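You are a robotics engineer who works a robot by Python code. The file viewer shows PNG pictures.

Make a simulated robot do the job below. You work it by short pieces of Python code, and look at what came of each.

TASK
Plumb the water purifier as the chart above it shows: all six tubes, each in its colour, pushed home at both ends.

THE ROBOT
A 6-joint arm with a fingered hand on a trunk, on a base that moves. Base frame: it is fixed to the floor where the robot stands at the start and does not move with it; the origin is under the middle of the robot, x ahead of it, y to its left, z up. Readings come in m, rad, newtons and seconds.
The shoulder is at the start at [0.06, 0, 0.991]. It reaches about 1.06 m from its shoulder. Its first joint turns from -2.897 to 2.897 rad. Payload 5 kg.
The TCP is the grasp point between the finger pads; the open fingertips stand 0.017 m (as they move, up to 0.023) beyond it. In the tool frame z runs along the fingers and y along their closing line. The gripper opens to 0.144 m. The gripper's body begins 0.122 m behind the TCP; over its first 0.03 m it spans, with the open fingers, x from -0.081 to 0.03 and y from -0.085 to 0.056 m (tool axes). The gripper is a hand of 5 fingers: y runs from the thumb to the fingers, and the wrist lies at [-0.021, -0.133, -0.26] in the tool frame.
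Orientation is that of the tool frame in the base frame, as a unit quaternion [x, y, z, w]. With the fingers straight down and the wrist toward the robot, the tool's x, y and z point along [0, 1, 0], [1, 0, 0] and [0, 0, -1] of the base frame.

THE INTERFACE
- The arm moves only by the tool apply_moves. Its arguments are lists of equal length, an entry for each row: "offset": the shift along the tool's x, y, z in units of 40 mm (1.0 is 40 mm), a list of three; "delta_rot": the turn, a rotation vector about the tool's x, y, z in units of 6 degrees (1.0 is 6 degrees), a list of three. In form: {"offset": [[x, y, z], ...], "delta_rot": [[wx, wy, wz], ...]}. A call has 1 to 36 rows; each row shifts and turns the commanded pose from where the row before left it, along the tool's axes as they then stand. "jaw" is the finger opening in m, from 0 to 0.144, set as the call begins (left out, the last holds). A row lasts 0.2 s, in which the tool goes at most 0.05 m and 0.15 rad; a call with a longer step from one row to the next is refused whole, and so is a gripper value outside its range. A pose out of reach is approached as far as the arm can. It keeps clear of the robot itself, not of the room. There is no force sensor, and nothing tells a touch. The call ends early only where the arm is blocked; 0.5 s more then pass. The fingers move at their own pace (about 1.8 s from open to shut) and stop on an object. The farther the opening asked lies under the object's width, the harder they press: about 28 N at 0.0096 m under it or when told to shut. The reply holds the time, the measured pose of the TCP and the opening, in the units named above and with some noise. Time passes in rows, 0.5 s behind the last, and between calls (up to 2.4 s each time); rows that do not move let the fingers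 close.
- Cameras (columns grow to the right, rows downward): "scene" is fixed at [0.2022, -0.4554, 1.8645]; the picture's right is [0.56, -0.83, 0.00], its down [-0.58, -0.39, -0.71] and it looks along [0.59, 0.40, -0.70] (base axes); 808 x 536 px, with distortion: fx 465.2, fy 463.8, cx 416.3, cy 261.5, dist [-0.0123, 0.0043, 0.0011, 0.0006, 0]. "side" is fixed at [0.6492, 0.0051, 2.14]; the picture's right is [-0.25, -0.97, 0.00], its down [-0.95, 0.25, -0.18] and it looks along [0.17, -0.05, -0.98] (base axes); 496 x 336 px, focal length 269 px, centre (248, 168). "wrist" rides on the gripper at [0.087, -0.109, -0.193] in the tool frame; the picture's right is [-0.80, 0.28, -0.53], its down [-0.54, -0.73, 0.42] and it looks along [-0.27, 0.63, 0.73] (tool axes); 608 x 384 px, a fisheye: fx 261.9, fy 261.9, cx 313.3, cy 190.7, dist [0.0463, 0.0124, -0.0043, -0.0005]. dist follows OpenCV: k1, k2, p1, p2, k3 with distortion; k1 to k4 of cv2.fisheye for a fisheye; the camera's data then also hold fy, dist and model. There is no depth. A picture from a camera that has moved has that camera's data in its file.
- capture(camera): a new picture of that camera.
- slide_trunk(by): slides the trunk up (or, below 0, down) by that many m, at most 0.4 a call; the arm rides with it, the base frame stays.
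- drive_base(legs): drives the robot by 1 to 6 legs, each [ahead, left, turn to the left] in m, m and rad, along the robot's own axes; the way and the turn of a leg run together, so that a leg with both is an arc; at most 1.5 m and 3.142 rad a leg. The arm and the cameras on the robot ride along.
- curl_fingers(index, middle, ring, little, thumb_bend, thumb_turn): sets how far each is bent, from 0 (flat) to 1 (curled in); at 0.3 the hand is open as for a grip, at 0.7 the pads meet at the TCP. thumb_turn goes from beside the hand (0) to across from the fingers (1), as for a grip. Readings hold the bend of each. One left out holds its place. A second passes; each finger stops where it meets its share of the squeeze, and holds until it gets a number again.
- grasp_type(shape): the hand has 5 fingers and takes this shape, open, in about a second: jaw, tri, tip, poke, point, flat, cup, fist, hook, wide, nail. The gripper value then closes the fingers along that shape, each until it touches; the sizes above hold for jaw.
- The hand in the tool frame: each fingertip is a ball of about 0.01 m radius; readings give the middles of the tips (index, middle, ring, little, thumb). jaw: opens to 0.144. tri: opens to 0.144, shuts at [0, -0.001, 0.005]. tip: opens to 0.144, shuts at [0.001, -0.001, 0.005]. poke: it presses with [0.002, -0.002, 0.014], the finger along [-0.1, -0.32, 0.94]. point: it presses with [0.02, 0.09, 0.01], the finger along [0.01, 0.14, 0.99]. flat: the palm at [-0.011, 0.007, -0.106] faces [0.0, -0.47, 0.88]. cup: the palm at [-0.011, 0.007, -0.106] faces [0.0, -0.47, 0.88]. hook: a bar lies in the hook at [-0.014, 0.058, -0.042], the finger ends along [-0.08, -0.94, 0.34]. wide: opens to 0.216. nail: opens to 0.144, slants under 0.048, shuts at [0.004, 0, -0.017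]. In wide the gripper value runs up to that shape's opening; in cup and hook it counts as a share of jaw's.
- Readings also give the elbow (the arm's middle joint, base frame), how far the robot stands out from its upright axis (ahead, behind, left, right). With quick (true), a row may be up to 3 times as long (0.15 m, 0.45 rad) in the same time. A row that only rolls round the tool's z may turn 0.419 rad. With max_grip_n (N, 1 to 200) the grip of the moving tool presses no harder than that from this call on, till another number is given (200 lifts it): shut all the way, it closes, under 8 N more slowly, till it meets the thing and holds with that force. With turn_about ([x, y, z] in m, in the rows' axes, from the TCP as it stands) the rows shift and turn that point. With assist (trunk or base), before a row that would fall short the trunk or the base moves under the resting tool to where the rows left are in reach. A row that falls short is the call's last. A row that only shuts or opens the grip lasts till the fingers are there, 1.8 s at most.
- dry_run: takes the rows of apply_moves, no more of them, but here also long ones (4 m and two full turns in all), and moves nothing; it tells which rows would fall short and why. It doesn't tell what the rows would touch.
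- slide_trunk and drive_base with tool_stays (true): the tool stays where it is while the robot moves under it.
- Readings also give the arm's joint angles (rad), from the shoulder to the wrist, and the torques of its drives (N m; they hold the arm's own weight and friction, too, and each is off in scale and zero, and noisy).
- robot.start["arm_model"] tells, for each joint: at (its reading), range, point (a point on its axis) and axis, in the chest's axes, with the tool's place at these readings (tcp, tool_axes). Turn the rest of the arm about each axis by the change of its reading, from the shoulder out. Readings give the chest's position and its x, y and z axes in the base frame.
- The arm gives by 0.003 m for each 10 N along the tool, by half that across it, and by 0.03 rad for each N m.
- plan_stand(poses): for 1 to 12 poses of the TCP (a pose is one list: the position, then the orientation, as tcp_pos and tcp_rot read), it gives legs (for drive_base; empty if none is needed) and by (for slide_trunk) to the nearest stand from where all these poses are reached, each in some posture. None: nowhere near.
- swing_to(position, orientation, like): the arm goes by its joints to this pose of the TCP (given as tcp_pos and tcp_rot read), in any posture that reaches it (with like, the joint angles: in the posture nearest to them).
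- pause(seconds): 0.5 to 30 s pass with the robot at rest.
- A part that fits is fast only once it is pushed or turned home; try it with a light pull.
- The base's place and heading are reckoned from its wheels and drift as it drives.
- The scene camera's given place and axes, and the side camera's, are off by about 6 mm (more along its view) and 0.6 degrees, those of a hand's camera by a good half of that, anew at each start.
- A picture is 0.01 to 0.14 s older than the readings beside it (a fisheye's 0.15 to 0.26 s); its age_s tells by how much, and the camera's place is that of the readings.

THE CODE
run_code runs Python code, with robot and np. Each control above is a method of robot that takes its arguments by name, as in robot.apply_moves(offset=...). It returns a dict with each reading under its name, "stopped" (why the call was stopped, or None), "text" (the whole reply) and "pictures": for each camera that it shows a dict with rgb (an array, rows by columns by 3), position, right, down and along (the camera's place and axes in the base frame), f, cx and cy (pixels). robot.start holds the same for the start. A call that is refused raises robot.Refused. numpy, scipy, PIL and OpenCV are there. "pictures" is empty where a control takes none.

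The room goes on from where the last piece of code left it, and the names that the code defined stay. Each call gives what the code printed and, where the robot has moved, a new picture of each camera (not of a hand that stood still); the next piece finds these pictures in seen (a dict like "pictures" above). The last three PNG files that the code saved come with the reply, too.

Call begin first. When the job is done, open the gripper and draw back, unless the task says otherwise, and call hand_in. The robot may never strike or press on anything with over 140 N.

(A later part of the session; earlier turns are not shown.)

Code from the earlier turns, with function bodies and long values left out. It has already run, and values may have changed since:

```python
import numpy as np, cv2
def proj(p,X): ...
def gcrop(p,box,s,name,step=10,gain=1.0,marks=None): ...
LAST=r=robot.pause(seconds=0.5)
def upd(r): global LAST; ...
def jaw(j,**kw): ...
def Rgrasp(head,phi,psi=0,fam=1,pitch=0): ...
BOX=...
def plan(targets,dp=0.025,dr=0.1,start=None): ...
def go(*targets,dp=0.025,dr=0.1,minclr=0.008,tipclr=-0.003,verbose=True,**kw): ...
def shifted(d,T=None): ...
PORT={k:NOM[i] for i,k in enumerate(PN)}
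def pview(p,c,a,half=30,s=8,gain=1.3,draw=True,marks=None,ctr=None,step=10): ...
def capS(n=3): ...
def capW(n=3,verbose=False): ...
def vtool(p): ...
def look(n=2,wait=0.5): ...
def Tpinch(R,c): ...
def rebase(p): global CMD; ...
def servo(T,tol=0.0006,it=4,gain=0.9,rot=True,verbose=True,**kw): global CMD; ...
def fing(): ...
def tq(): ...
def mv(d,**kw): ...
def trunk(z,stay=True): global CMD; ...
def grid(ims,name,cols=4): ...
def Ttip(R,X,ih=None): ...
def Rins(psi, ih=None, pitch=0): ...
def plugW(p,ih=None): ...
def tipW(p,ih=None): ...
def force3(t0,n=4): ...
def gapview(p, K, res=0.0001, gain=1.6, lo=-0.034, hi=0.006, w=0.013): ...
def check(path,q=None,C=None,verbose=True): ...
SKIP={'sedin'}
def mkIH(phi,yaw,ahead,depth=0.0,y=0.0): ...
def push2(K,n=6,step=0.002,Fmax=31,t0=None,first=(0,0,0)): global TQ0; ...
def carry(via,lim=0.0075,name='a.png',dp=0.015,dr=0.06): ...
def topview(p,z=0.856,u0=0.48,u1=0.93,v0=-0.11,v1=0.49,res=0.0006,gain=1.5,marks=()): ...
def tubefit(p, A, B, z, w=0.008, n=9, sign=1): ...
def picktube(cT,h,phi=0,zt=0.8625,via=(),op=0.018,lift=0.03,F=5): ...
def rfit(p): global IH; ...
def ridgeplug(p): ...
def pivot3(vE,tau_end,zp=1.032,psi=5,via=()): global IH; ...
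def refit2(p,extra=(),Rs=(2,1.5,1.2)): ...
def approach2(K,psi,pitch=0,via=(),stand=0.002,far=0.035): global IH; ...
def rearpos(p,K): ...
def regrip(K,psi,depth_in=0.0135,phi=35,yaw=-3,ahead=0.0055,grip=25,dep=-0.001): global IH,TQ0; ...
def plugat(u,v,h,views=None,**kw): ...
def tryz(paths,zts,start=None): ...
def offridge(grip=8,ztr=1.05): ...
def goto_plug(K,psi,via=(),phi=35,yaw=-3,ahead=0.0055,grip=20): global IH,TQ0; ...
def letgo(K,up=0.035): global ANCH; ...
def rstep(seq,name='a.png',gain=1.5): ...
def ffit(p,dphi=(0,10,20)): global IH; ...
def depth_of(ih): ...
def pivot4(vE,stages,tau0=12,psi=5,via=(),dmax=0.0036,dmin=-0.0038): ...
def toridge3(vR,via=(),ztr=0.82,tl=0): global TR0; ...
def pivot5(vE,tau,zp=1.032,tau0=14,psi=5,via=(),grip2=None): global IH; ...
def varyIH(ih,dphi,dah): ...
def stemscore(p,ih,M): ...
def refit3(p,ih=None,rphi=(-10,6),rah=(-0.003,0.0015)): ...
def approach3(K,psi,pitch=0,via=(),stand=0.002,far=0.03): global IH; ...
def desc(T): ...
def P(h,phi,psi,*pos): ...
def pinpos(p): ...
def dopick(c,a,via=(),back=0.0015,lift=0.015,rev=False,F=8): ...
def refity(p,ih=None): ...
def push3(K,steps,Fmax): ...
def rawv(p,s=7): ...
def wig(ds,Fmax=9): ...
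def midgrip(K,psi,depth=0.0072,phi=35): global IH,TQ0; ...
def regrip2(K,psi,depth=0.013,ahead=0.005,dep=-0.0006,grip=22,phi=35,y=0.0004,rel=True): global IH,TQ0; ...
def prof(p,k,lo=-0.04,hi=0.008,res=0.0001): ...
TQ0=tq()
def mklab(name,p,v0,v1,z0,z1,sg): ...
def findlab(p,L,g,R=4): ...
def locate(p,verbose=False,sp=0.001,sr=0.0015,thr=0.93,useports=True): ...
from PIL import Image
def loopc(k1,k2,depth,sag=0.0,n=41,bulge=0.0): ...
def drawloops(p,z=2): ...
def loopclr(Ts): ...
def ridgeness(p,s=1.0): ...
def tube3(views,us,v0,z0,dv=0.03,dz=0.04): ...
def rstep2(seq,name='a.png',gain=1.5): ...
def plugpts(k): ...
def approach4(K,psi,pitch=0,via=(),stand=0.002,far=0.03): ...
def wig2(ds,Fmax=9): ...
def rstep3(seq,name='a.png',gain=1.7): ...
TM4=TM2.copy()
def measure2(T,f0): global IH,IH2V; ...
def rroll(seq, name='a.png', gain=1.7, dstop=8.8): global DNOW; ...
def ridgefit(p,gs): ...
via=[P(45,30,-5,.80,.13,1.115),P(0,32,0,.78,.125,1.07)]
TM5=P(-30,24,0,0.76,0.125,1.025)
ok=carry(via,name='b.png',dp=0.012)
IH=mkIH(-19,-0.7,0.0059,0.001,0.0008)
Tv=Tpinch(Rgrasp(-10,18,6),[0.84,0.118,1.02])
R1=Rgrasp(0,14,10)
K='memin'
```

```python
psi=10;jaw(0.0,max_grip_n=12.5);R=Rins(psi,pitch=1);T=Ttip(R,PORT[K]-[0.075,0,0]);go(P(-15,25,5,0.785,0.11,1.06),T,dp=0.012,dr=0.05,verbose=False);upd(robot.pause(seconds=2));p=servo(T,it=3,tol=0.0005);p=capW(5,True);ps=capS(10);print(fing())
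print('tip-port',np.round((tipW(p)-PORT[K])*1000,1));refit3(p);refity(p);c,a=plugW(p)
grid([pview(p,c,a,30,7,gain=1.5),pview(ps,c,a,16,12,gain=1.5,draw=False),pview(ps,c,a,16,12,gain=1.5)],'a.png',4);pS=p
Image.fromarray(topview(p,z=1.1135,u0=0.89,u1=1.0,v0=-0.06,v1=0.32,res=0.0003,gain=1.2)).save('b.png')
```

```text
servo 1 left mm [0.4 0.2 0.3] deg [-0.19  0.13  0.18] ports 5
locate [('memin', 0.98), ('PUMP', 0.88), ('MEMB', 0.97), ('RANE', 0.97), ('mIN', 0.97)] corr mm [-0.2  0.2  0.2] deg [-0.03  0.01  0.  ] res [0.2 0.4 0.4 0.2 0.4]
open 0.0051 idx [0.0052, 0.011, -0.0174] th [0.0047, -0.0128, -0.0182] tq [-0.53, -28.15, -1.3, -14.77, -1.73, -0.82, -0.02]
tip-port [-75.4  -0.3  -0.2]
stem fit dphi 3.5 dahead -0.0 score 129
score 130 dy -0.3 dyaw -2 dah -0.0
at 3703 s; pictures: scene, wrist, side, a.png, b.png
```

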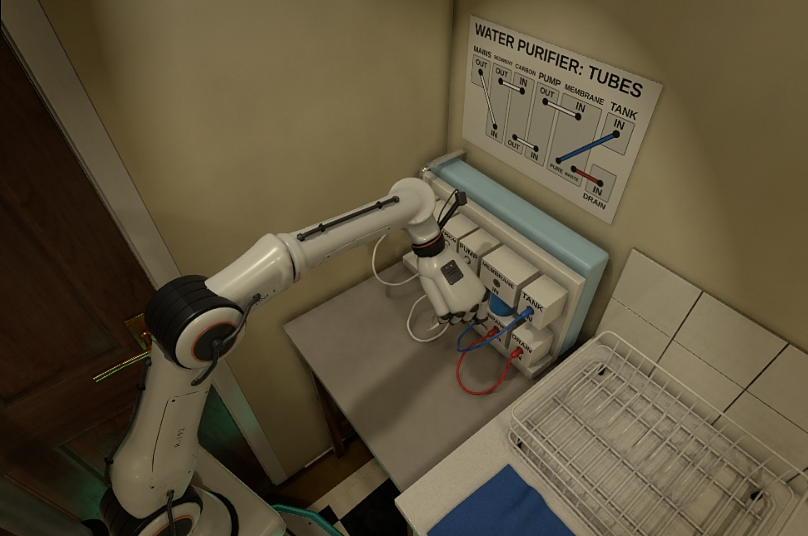

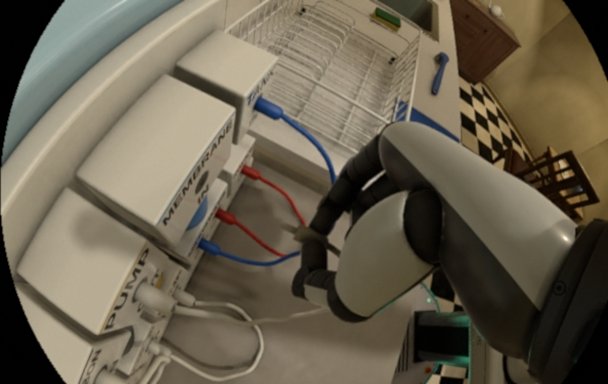

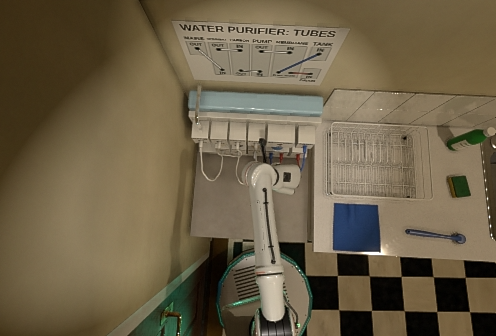

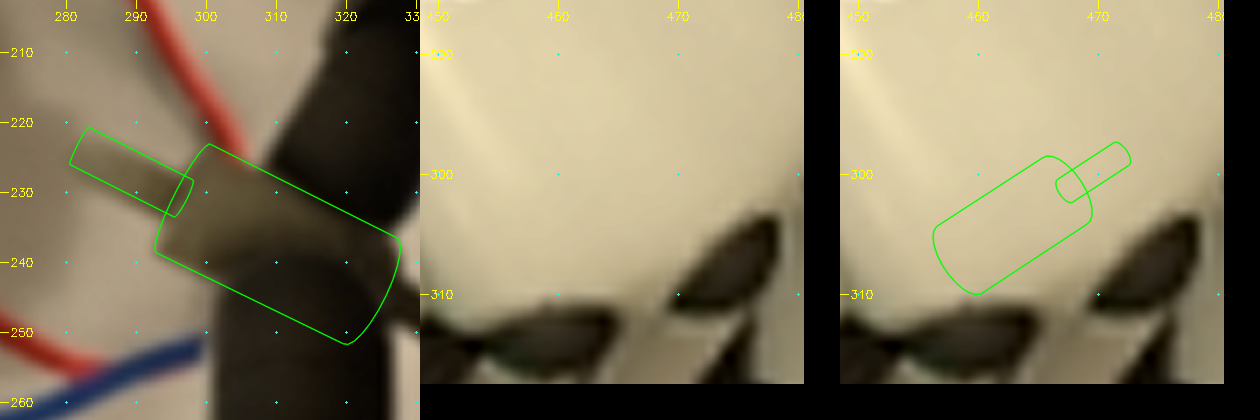

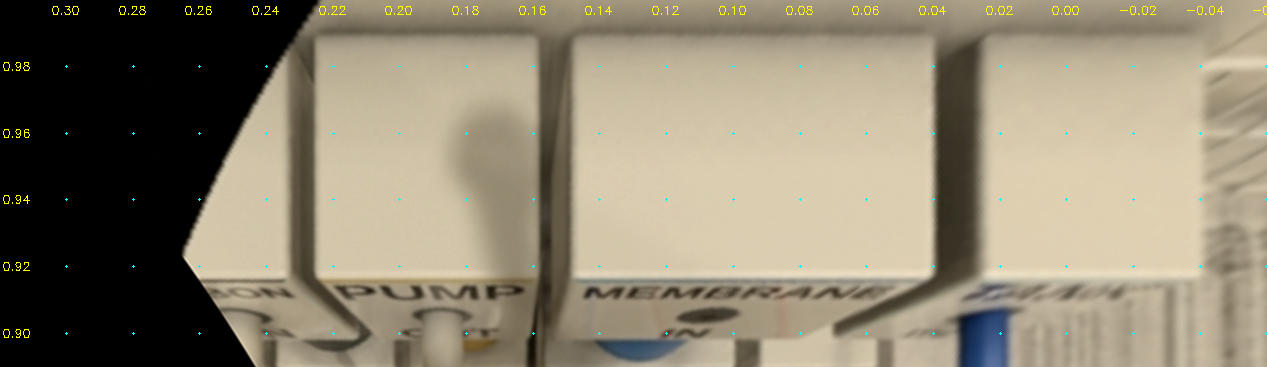

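```python
ZT=1.1135
def edgepos(p,u,v,axis,sgn,w=0.004):
    f=(p['rgbf'] if 'rgbf' in p else p['rgb']).astype(np.float32).mean(2);s=np.arange(-w,w,0.0001);t=np.linspace(-0.004,0.004,9);A,B=np.meshgrid(s,t)
    X=np.stack([u+(A if axis==0 else B),v+(B if axis==0 else A),np.full_like(A,ZT)],-1);uv=proj(p,X.reshape(-1,3)).reshape(*A.shape,2).astype(np.float32)
    I=cv2.remap(f,uv[...,0],uv[...,1],cv2.INTER_CUBIC).mean(0)
    if I.min()<8: return None
    g=sgn*np.gradient(cv2.GaussianBlur(I[None],(0,0),2)[0]);i=np.argmax(g);m=(np.abs(s-s[i])<0.001)&(g>0.5*g[i])
    return ((u if axis==0 else v)+s[m]@g[m]/g[m].sum()) if g[i]>0.8 else None
ED=[(u,v,1,sg) for u in (0.927,0.94,0.955) for v,sg in ((0.225,-1),(0.148,-1),(0.039,1),(0.025,-1))]+[(0.917,v,0,1) for v in (0.21,0.135,0.115,0.075,0.055)]
REF=[edgepos(pS,*e) for e in ED]
def toplocate(p,verbose=True):
    for it in range(2):
        C=np.array(p['position']);h=C[2]-ZT;A=[];b=[]
        for e,r in zip(ED,REF):
            x=edgepos(p,*e)
            if x is None or r is None: continue
            row=np.zeros(3);row[e[2]]=1;row[2]=(x-C[e[2]])/h;A.append(row);b.append(r-x)
        A=np.array(A);b=np.array(b);w=np.ones(len(b))
        for k in range(4): d=np.linalg.lstsq(A*w[:,None],b*w,rcond=None)[0];res=A@d-b;w=1/np.sqrt(1+(res/0.0003)**2)
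        p['position']=C+d
        if verbose and it==0: print('top corr',np.round(d*1000,1),'n',len(b),'res',np.round(res*1000,1))
    return p
def lookT(n=4,verbose=False):
    upd(robot.pause(seconds=0.6));p=capW(n);return toplocate(p,verbose)
print([None if r is None else round(r*1000,1) for r in REF])
T=Ttip(R,PORT[K]-[0.04,0,0]);go(T,dp=0.008,verbose=False);p=look(4);print('face',p['nports'],np.round((tipW(p)-PORT[K])*1000,1));p=toplocate(p);print(np.round((tipW(p)-PORT[K])*1000,1))
T=Ttip(R,PORT[K]-[0.012,0,0]);go(T,dp=0.006,verbose=False);p=look(4);print('face',p['nports'],np.round((tipW(p)-PORT[K])*1000,1));p=toplocate(p);print(np.round((tipW(p)-PORT[K])*1000,1))
for i in range(2): p=lookT(4,True);print(np.round((tipW(p)-PORT[K])*1000,1))
grid([pview(p,*plugW(p),36,7,gain=1.6),gapview(p,K,gain=2)],'a.png');Image.fromarray(topview(p,z=1.1135,u0=0.89,u1=1.0,v0=-0.06,v1=0.32,res=0.0003,gain=1.2)).save('b.png')
```

```text
[np.float64(225.7), np.float64(148.7), np.float64(39.8), np.float64(25.8), np.float64(225.7), np.float64(148.7), np.float64(39.6), np.float64(25.7), np.float64(225.7), np.float64(148.6), np.float64(39.6), np.float64(26.2), np.float64(916.5), np.float64(916.5), np.float64(916.5), np.float64(916.6), np.float64(916.7)]
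face 0 [-41.1   1.7   0.6]
top corr [-0.4  0.  -0.4] n 17 res [-0.  -0.1 -0.  -0.2  0.  -0.   0.1  0.3 -0.   0.1  0.1 -0.7  0.2  0.
 -0.1 -0.1 -0. ]
[-41.5   1.7   0.1]
face 0 [-13.3   2.4  -0.4]
top corr [-1.  -0.8  0.4] n 17 res [ 0.1 -0.5 -0.2  0.7  0.1 -0.4 -0.   0.8  0.2 -0.2 -0.1  0.3 -0.1  0.2
 -0.1 -0.1  0.2]
[-14.3   1.6   0. ]
top corr [-1.  -0.8  0.2] n 17 res [ 0.  -0.4 -0.1  0.6  0.1 -0.3  0.1  1.   0.2 -0.2  0.  -0.8 -0.   0.2
 -0.1 -0.2  0.2]
[-14.2   1.6  -0.1]
top corr [-1.  -0.8  0.2] n 17 res [ 0.  -0.5 -0.1  0.9  0.1 -0.3  0.1 -0.2  0.2 -0.2  0.1  0.4 -0.1  0.2
 -0.1 -0.2  0.2]
[-14.2   1.6   0.1]
at 3708 s; pictures: scene, wrist, side, a.png, b.png
```

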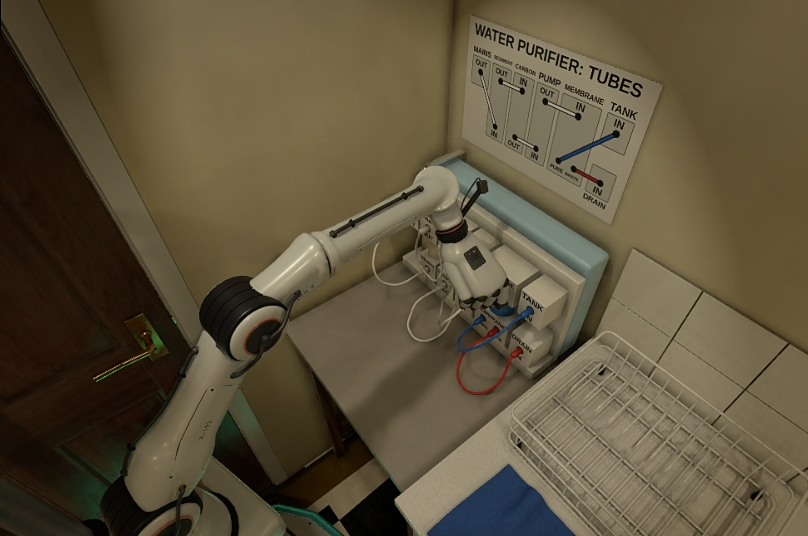

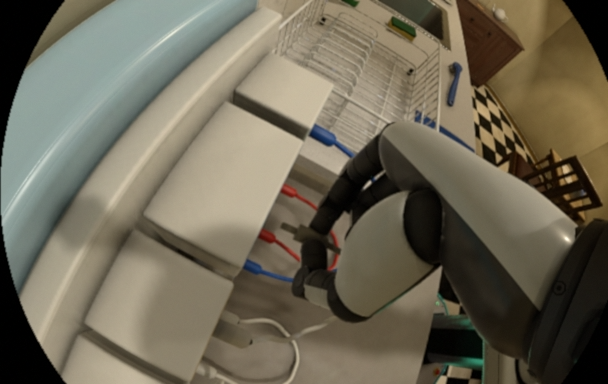

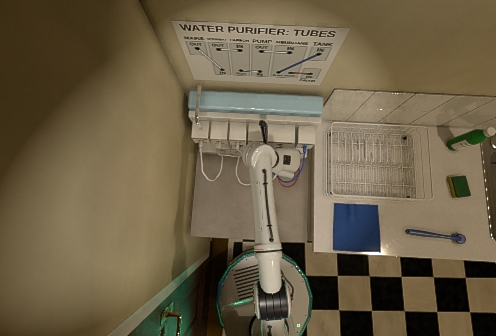

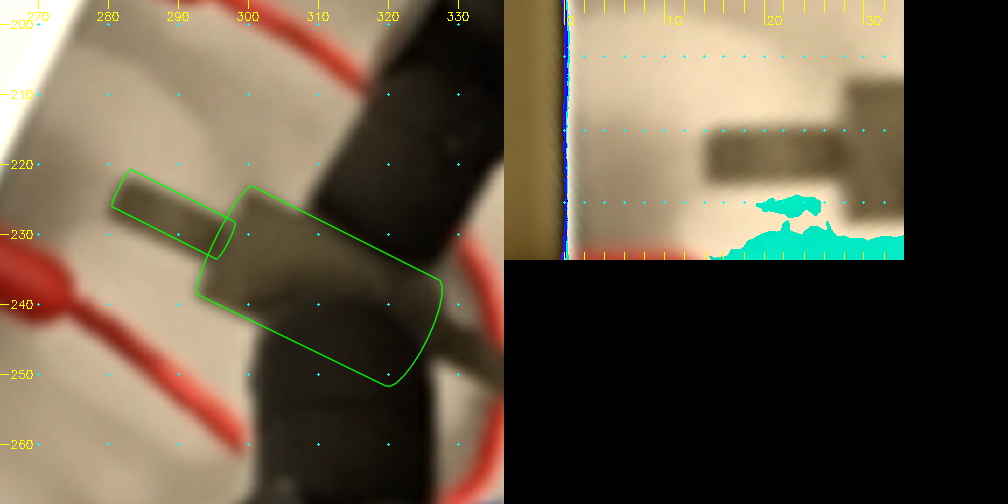

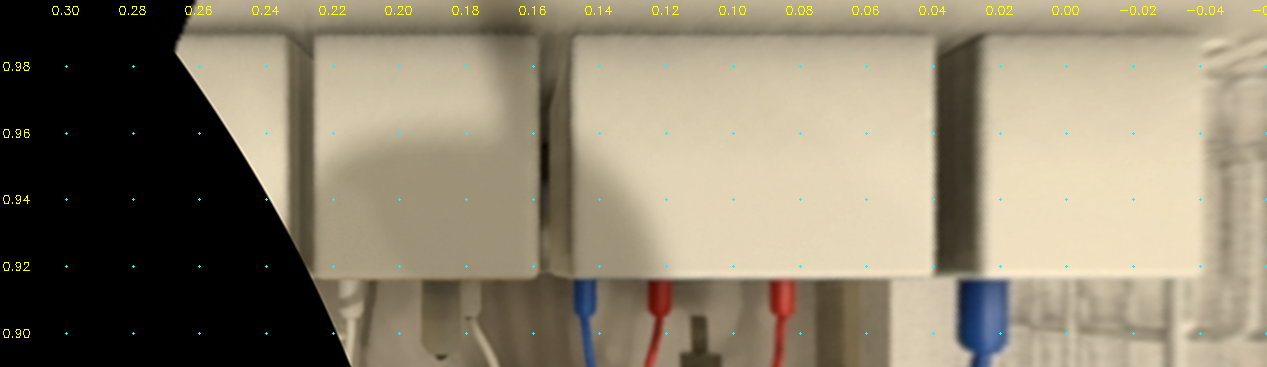

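```python
IH=(IH[0]+[0,-0.0002,0],(lambda v:v/np.linalg.norm(v))(IH[1]+[0,np.radians(-1.3),0]));R=Rins(psi,pitch=1)
def servoT(T,it=3,tol=0.0004):
    for i in range(it+1):
        p=lookT(3);e=T[:3,3]-vtool(p)[:3,3];rebase(p)
        if np.linalg.norm(e)<tol or i==it or np.linalg.norm(e)>0.015: break
        N=shifted(e*0.9);N[:3,:3]=T[:3,:3];go(N,dp=0.004,verbose=False,minclr=0.002)
    print('servoT',i,np.round(e*1000,1),'tip',np.round((tipW(p)-PORT[K])*1000,1),'axis',np.round(np.degrees(np.arcsin(plugW(p)[1][1:])),1));return p
p=servoT(Ttip(R,PORT[K]+[-0.009,0,0.0004]));im=[pview(p,*plugW(p),36,7,gain=1.6),gapview(p,K,gain=2.0)]
p=servoT(Ttip(R,PORT[K]+[-0.002,0,0.0004]));grid(im+[gapview(p,K,gain=2.0)],'a.png');print(fing())
```

```text
servoT 3 [ 0.5  0.3 -0.2] tip [-9.5 -0.   0.6] axis [0.3 1.1]
servoT 3 [-0.2 -0.4  0.1] tip [-1.8  0.6  0.4] axis [0.3 1.1]
open 0.0045 idx [0.0052, 0.011, -0.0174] th [0.0047, -0.0128, -0.0182] tq [-0.83, -32.8, -0.87, -15.7, -1.88, -1.1, 0.02]
at 3716 s; pictures: scene, wrist, side, a.png
```

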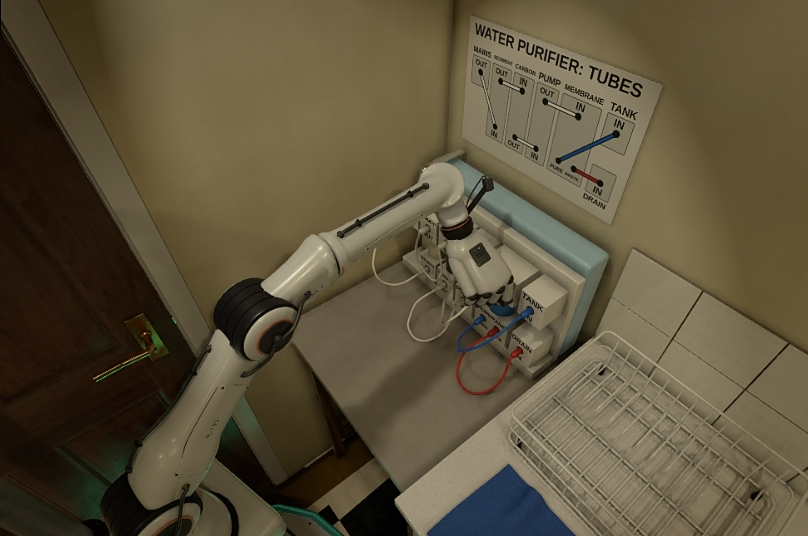

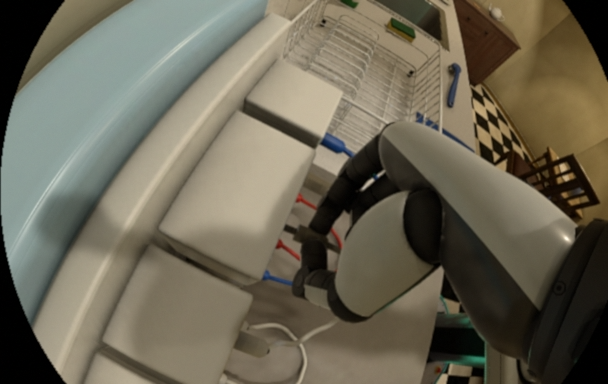

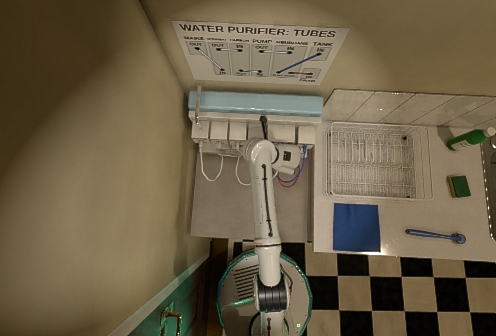

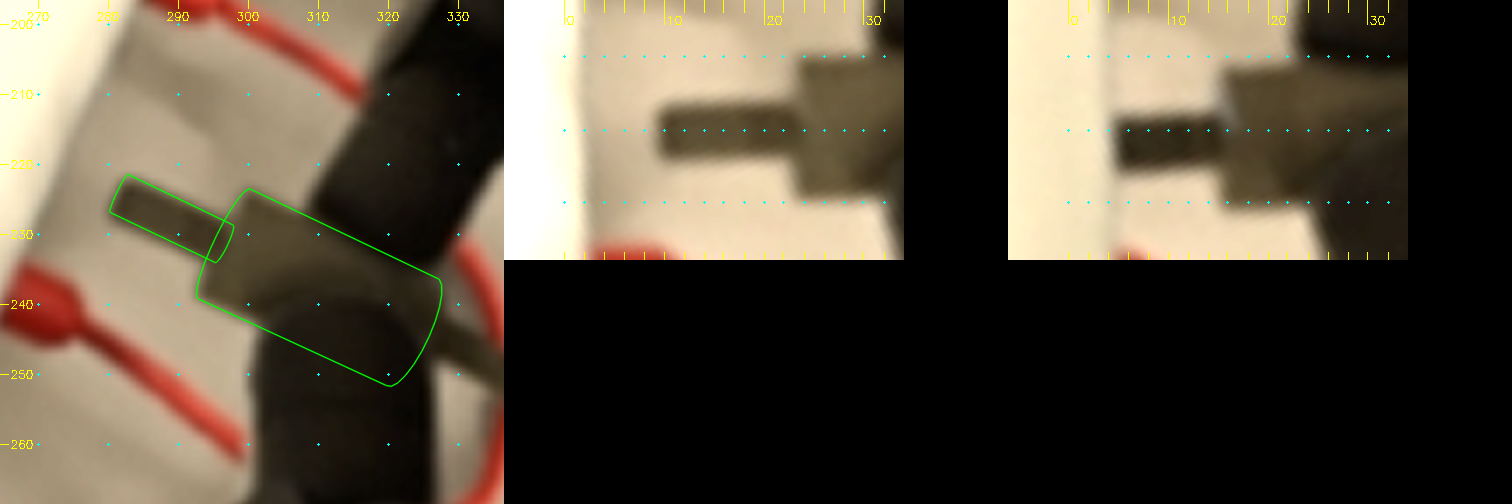

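```python
IH=(IH[0]+[0,-0.0001,0],(lambda v:v/np.linalg.norm(v))(IH[1]+[0,np.radians(-1.1),0]));R=Rins(psi,pitch=1)
p=servoT(Ttip(R,PORT[K]+[-0.002,0,0.0003]),it=2);grid([gapview(p,K,gain=2.0)],'b.png')
def wigT(ds,Fmax=9):
    g=[];ims=[]
    for d in ds:
        mv(np.array(d)/1000,dp=0.002,minclr=-0.03,tipclr=-0.03);p=lookT(3);F=force3(TQ0,1)[0];print(d,'tip',np.round((tipW(p)-PORT[K])*1000,1),F,LAST['opening']);g.append(gapview(p,K,gain=2.0));ims.append(cv2.resize(gcrop(p,(276,209,344,263),6,None,gain=2.2),(400,318)))
        if -F[0]>Fmax:break
    grid(ims[-4:]+g[-4:],'a.png',min(4,len(g)));return p
TQ0=tq();SKIP.add(K);p=wigT([(1.3,0,0)]*6,Fmax=3.5)
```

```text
servoT 0 [-0.2 -0.3  0. ] tip [-1.8  1.1  0.4] axis [1.4 1.3]
(1.3, 0, 0) tip [-0.1  0.8  1.7] [ 0.1 -0.2 -0.1] 0.0045
(1.3, 0, 0) tip [0.2 0.3 1.6] [-0.  -0.2 -0.4] 0.0044
(1.3, 0, 0) tip [1.1 0.5 1.4] [-0.4 -0.4 -0.9] 0.0044
(1.3, 0, 0) tip [1.5 0.1 1.6] [-1.5 -0.7  0.1] 0.0044
(1.3, 0, 0) tip [3.5 0.5 1.5] [-3.8 -1.3  0.3] 0.0043
at 3725 s; pictures: scene, wrist, side, b.png, a.png
```

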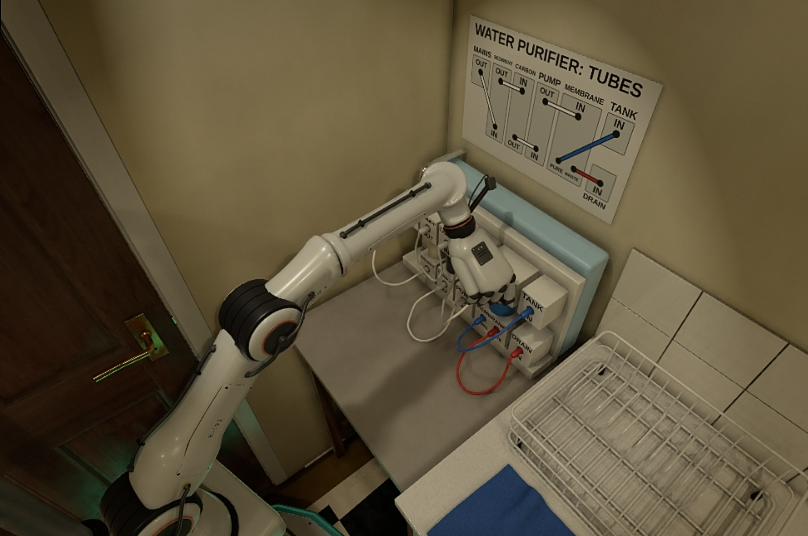

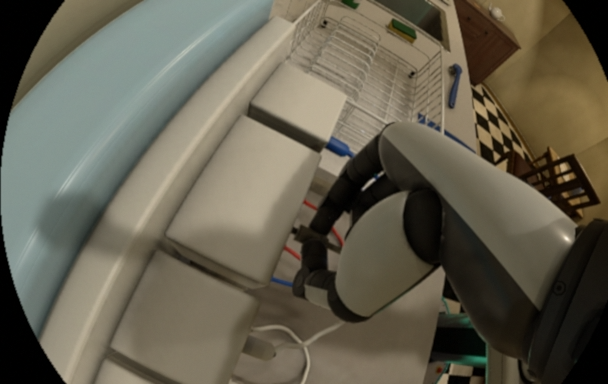

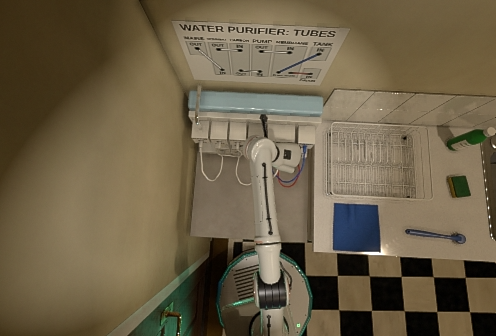

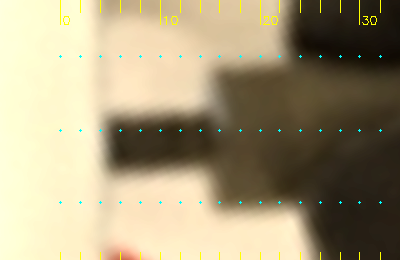

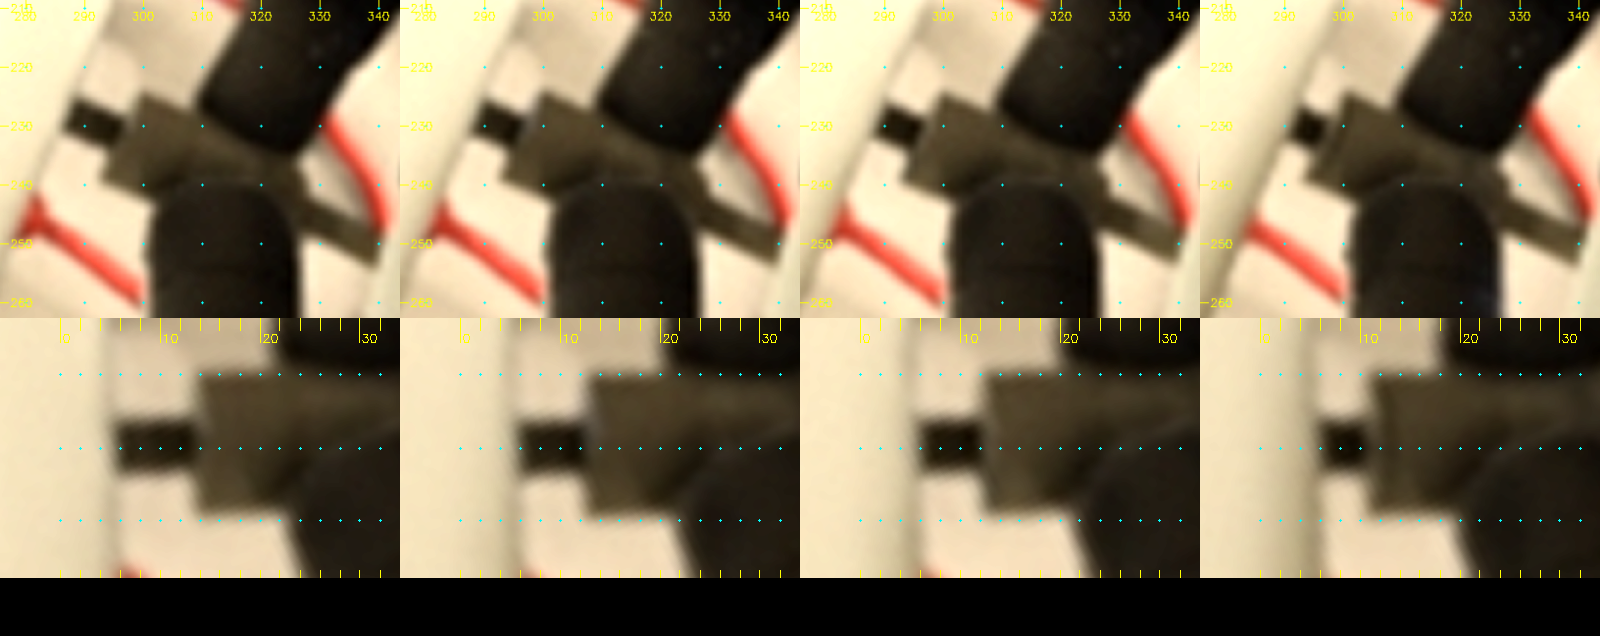

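```python
p=wigT([(1.0,0,0),(1.0,0,0),(1.0,0,0),(1.0,0,0)],Fmax=6.0)
```

```text
(1.0, 0, 0) tip [4.9 1.  2. ] [-5.  -1.2  0.1] 0.0036
(1.0, 0, 0) tip [5.7 0.8 1.6] [-3.3 -0.6  0. ] 0.004
(1.0, 0, 0) tip [6.4 0.8 2.5] [-5.1 -0.4 -0.5] 0.004
(1.0, 0, 0) tip [7.3 0.6 2.1] [-7.2 -0.7 -0.3] 0.004
at 3732 s; pictures: scene, wrist, side, a.png
```

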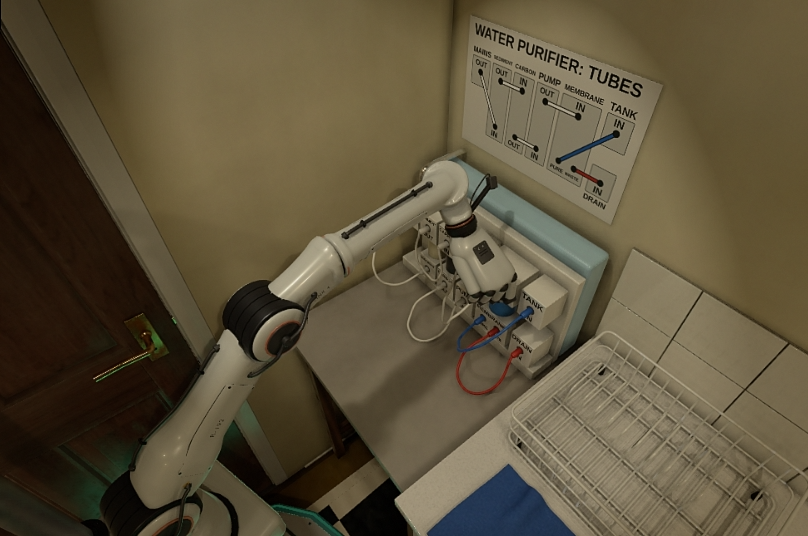

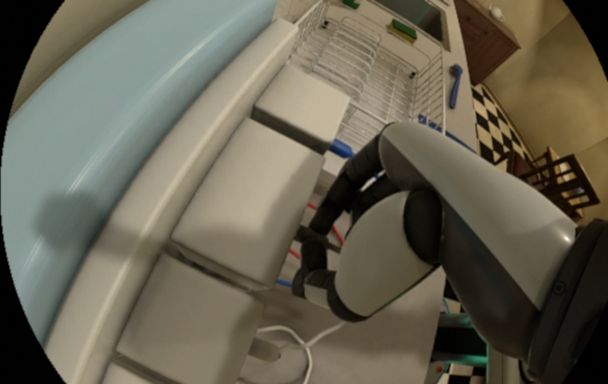

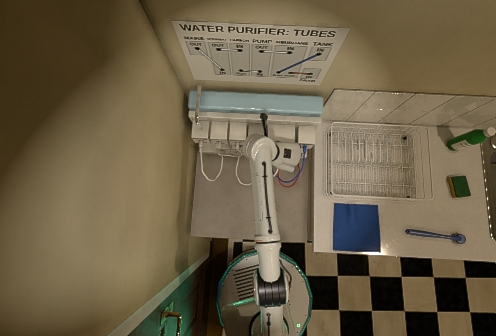

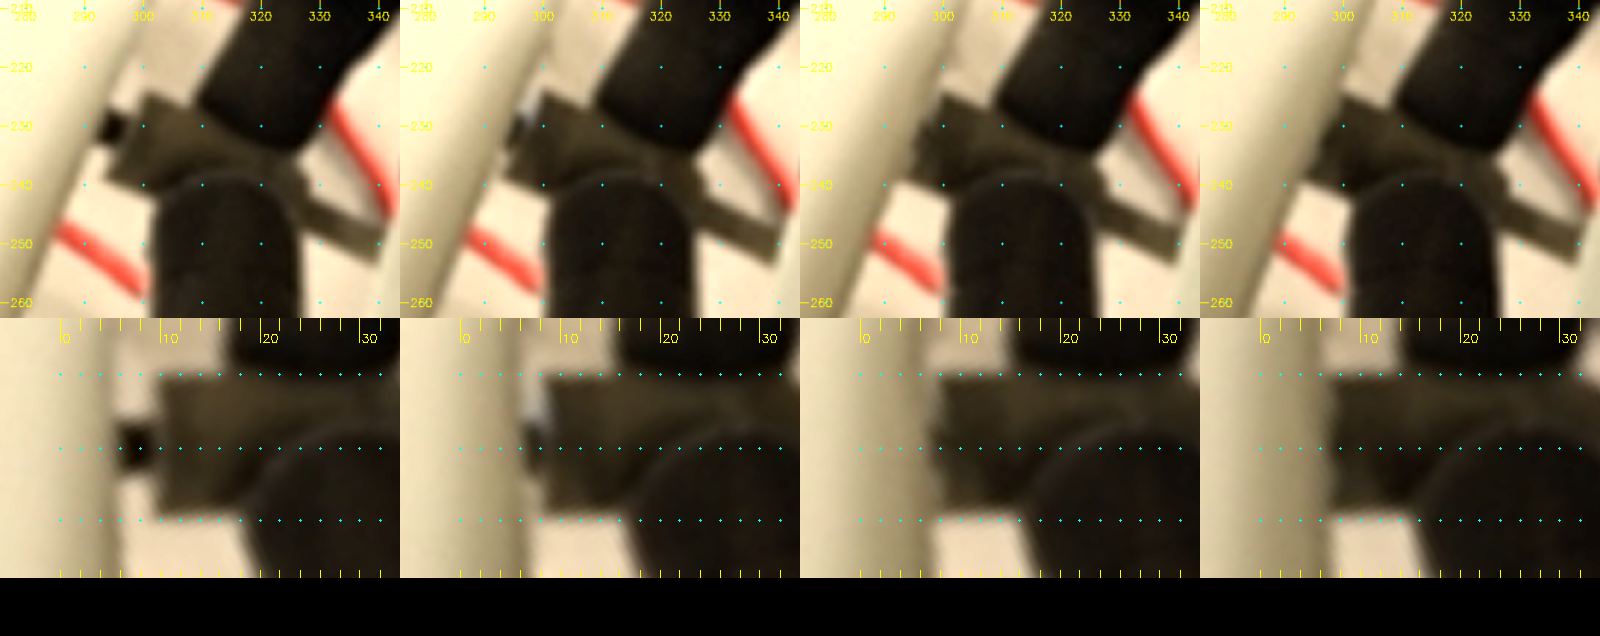

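```python
p=wigT([(0.8,0,-0.3),(0.8,0,0),(0.8,0,0)],Fmax=8.5)
```

```text
(0.8, 0, -0.3) tip [7.  0.6 2.1] [-7.  -0.5 -0.4] 0.004
(0.8, 0, 0) tip [7.4 0.4 1.7] [-8.2 -0.2  0. ] 0.004
(0.8, 0, 0) tip [8.5 0.6 1.7] [-9.3 -1.5 -0.7] 0.0041
at 3736 s; pictures: scene, wrist, side, a.png
```

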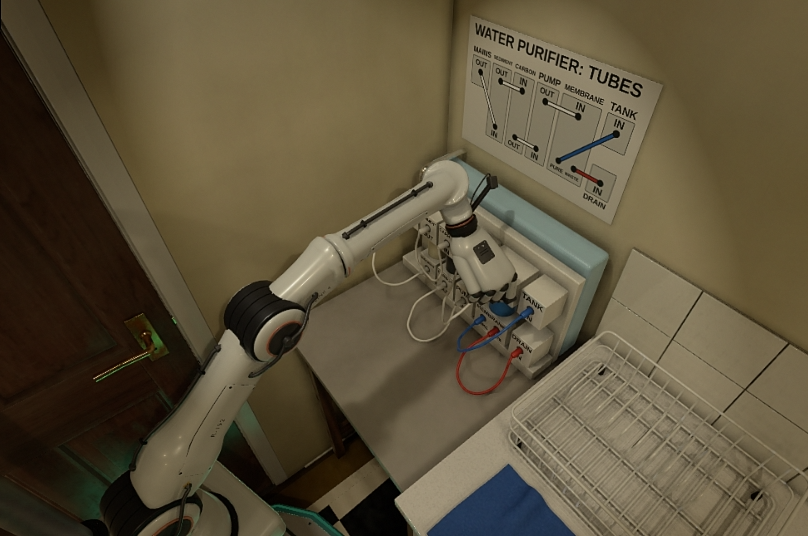

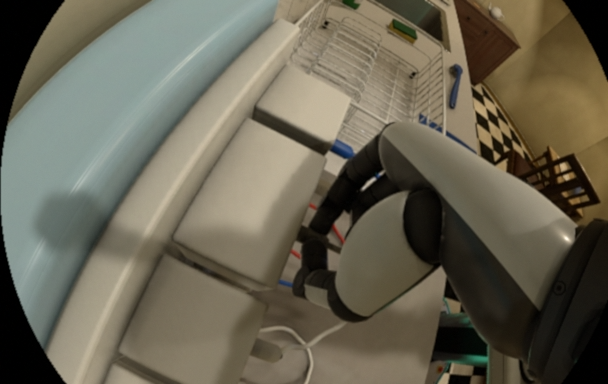

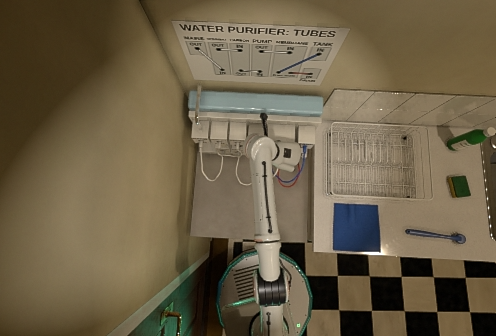

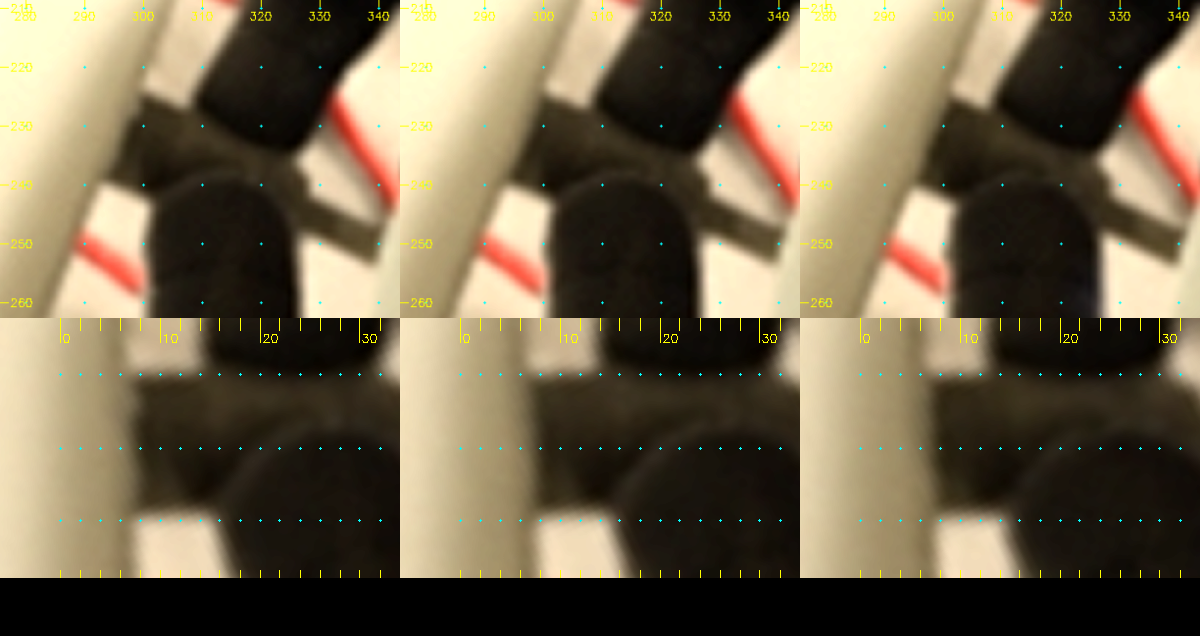

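```python
p=wigT([(1.0,0,0),(1.0,0,0),(1.0,0,0)],Fmax=11)
```

```text
(1.0, 0, 0) tip [9.8 0.5 2. ] [-10.9  -0.8  -0.6] 0.0041
(1.0, 0, 0) tip [11.7  0.8  1. ] [-9.6 -1.8 -0.5] 0.0055
(1.0, 0, 0) tip [11.9  0.9  1.3] [-8.6 -1.6  0.2] 0.0051
at 3741 s; pictures: scene, wrist, side, a.png
```

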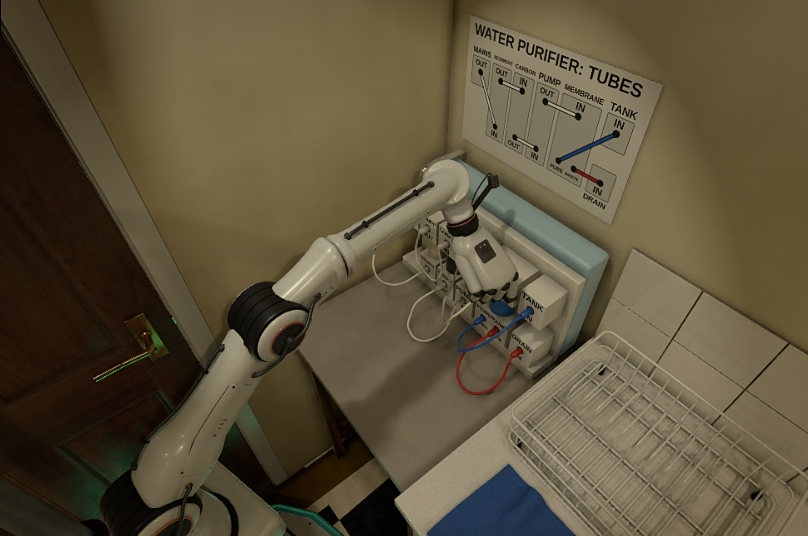

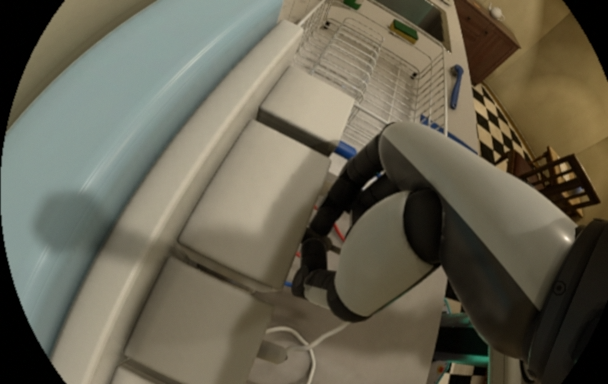

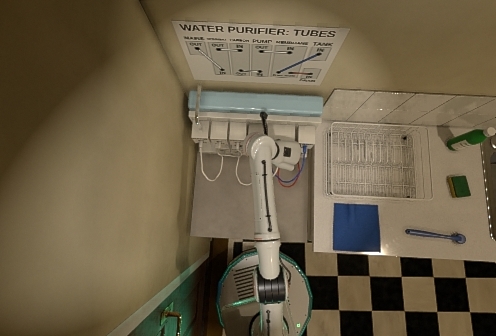

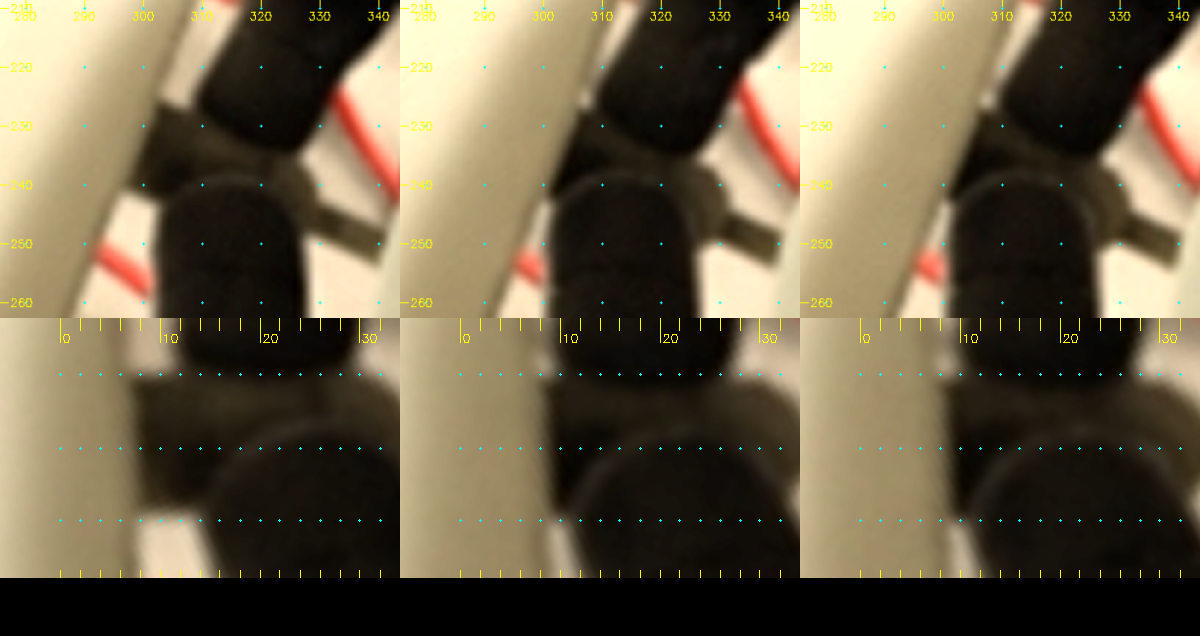

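```python
p=regrip2(K,psi,depth=0.0075,grip=23,y=0.0006);print(p['nports'])
```

```text
2.8 
servo 1 left mm [-0.1  0.6 -0.4] deg [ 0.14 -0.3   0.06] ports 0
[-24.2   0.2  -0.1]
open 0.0079 idx [0.0052, 0.0134, -0.0162] th [0.0045, -0.0147, -0.0191] tq [-1.36, -30.31, -0.86, -16.79, -2.25, -1.84, -0.01] [-2.6 -2.5 -1.5] [-24.7   0.2  -0.5]
0
at 3755 s; pictures: scene, wrist, side, b.png
```

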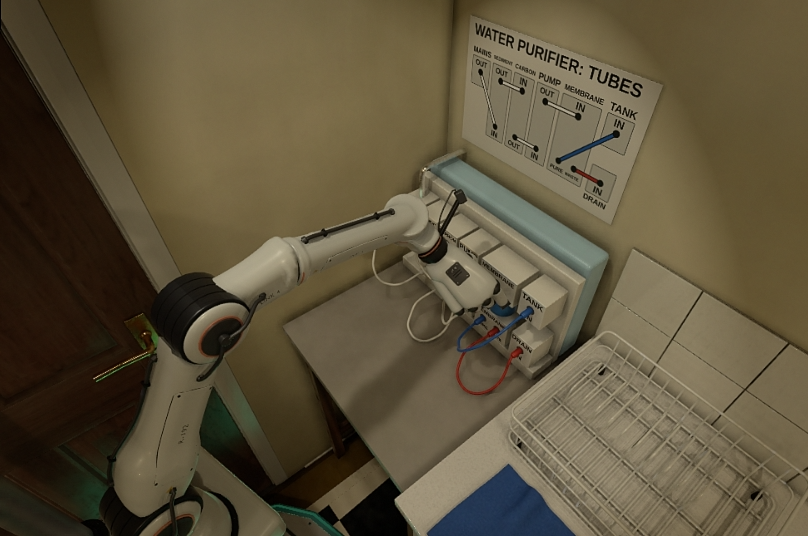

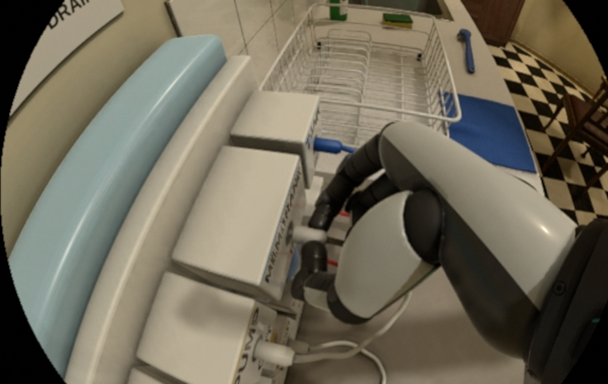

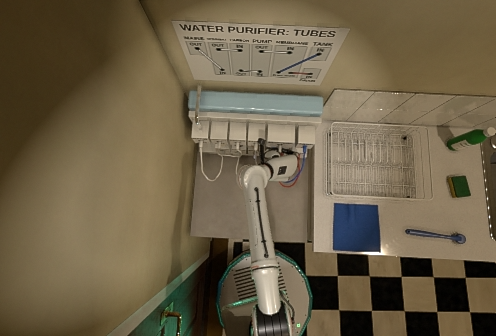

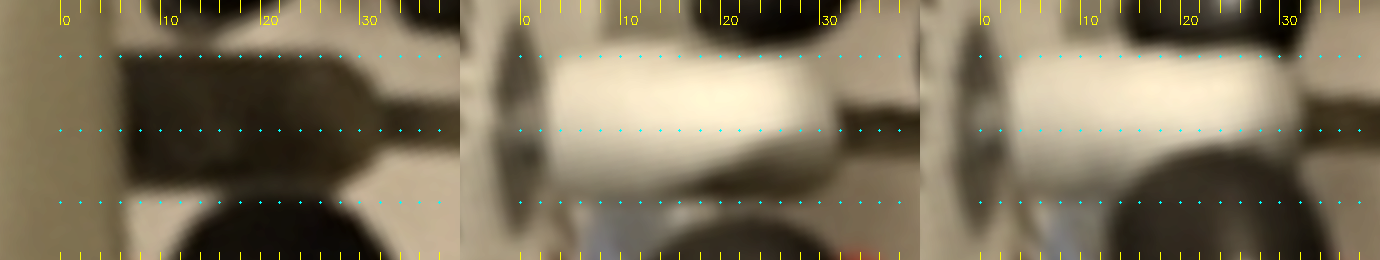

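```python
p=push2(K,n=10,step=0.0018,Fmax=18,t0=1)
```

```text
0 [ 7.8 -1.5 -0.9] F 7.7 open 0.0079 x 0.0052 0.0028
1 [ 8.9 -1.8 -0.5] F 11.6 open 0.008 x 0.0056 0.0028
2 [ 9.6 -1.   1.8] F 15.4 open 0.0084 x 0.0056 0.0028
3 [11.  -0.9  0.3] F 12.0 open 0.0084 x 0.0059 0.0028
4 [13.6 -0.7  0.4] F 18.1 open 0.0085 x 0.0063 0.0028
at 3760 s; pictures: scene, wrist, side, a.png
```

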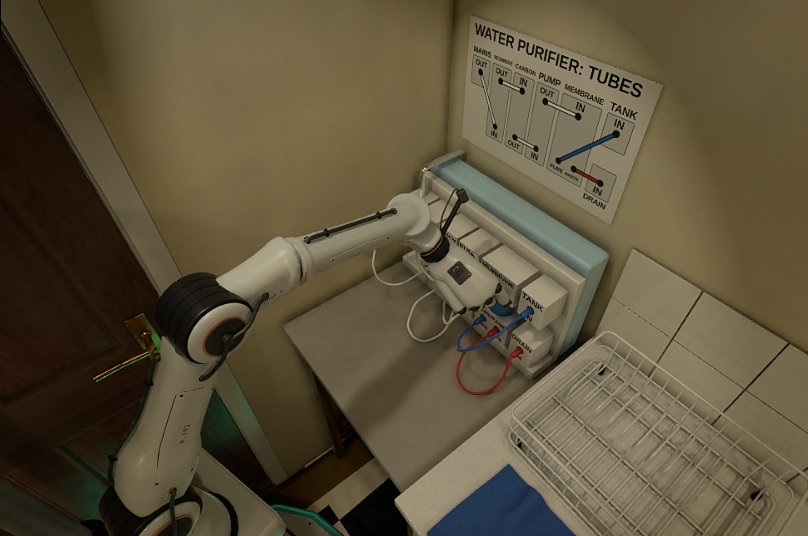

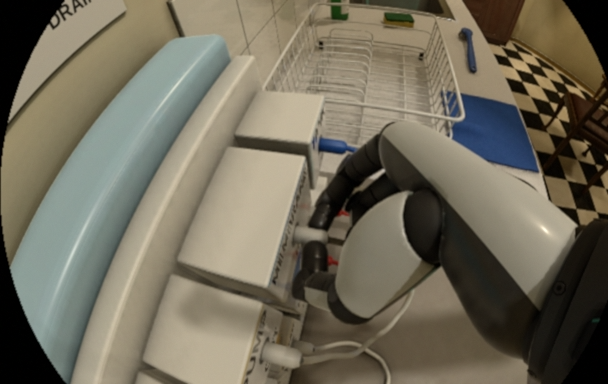

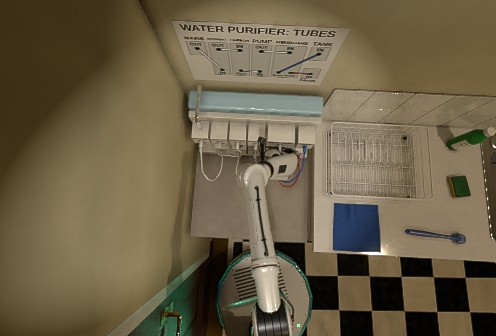

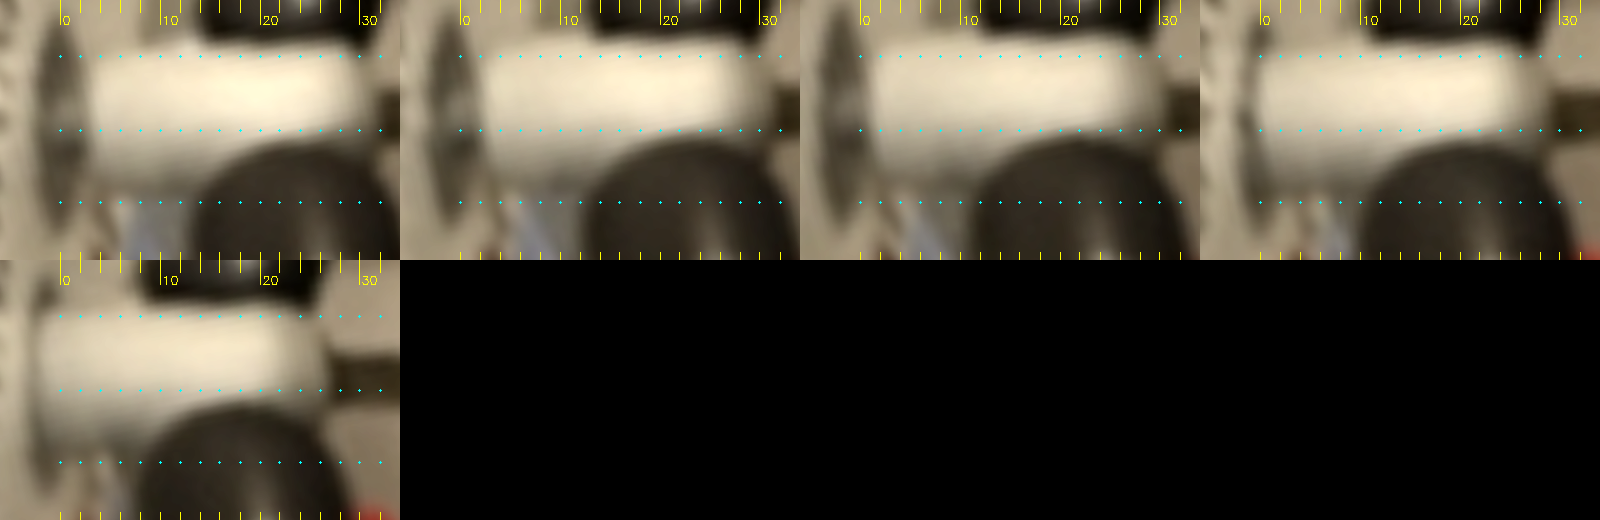

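```python
p=push2(K,n=2,step=0.001,Fmax=21,t0=1); print(pinpos(p), force3(TQ0,2)[0])
```

```text
0 [13.7 -0.6  0.4] F 19.5 open 0.0086 x 0.0063 0.0028
1 [13.8  0.1  0.2] F 18.8 open 0.0086 x 0.0063 0.002
[-18.1   1.1  -0.2] [-15.7  -3.9  -2.9]
at 3763 s; pictures: scene, wrist, side, a.png
```

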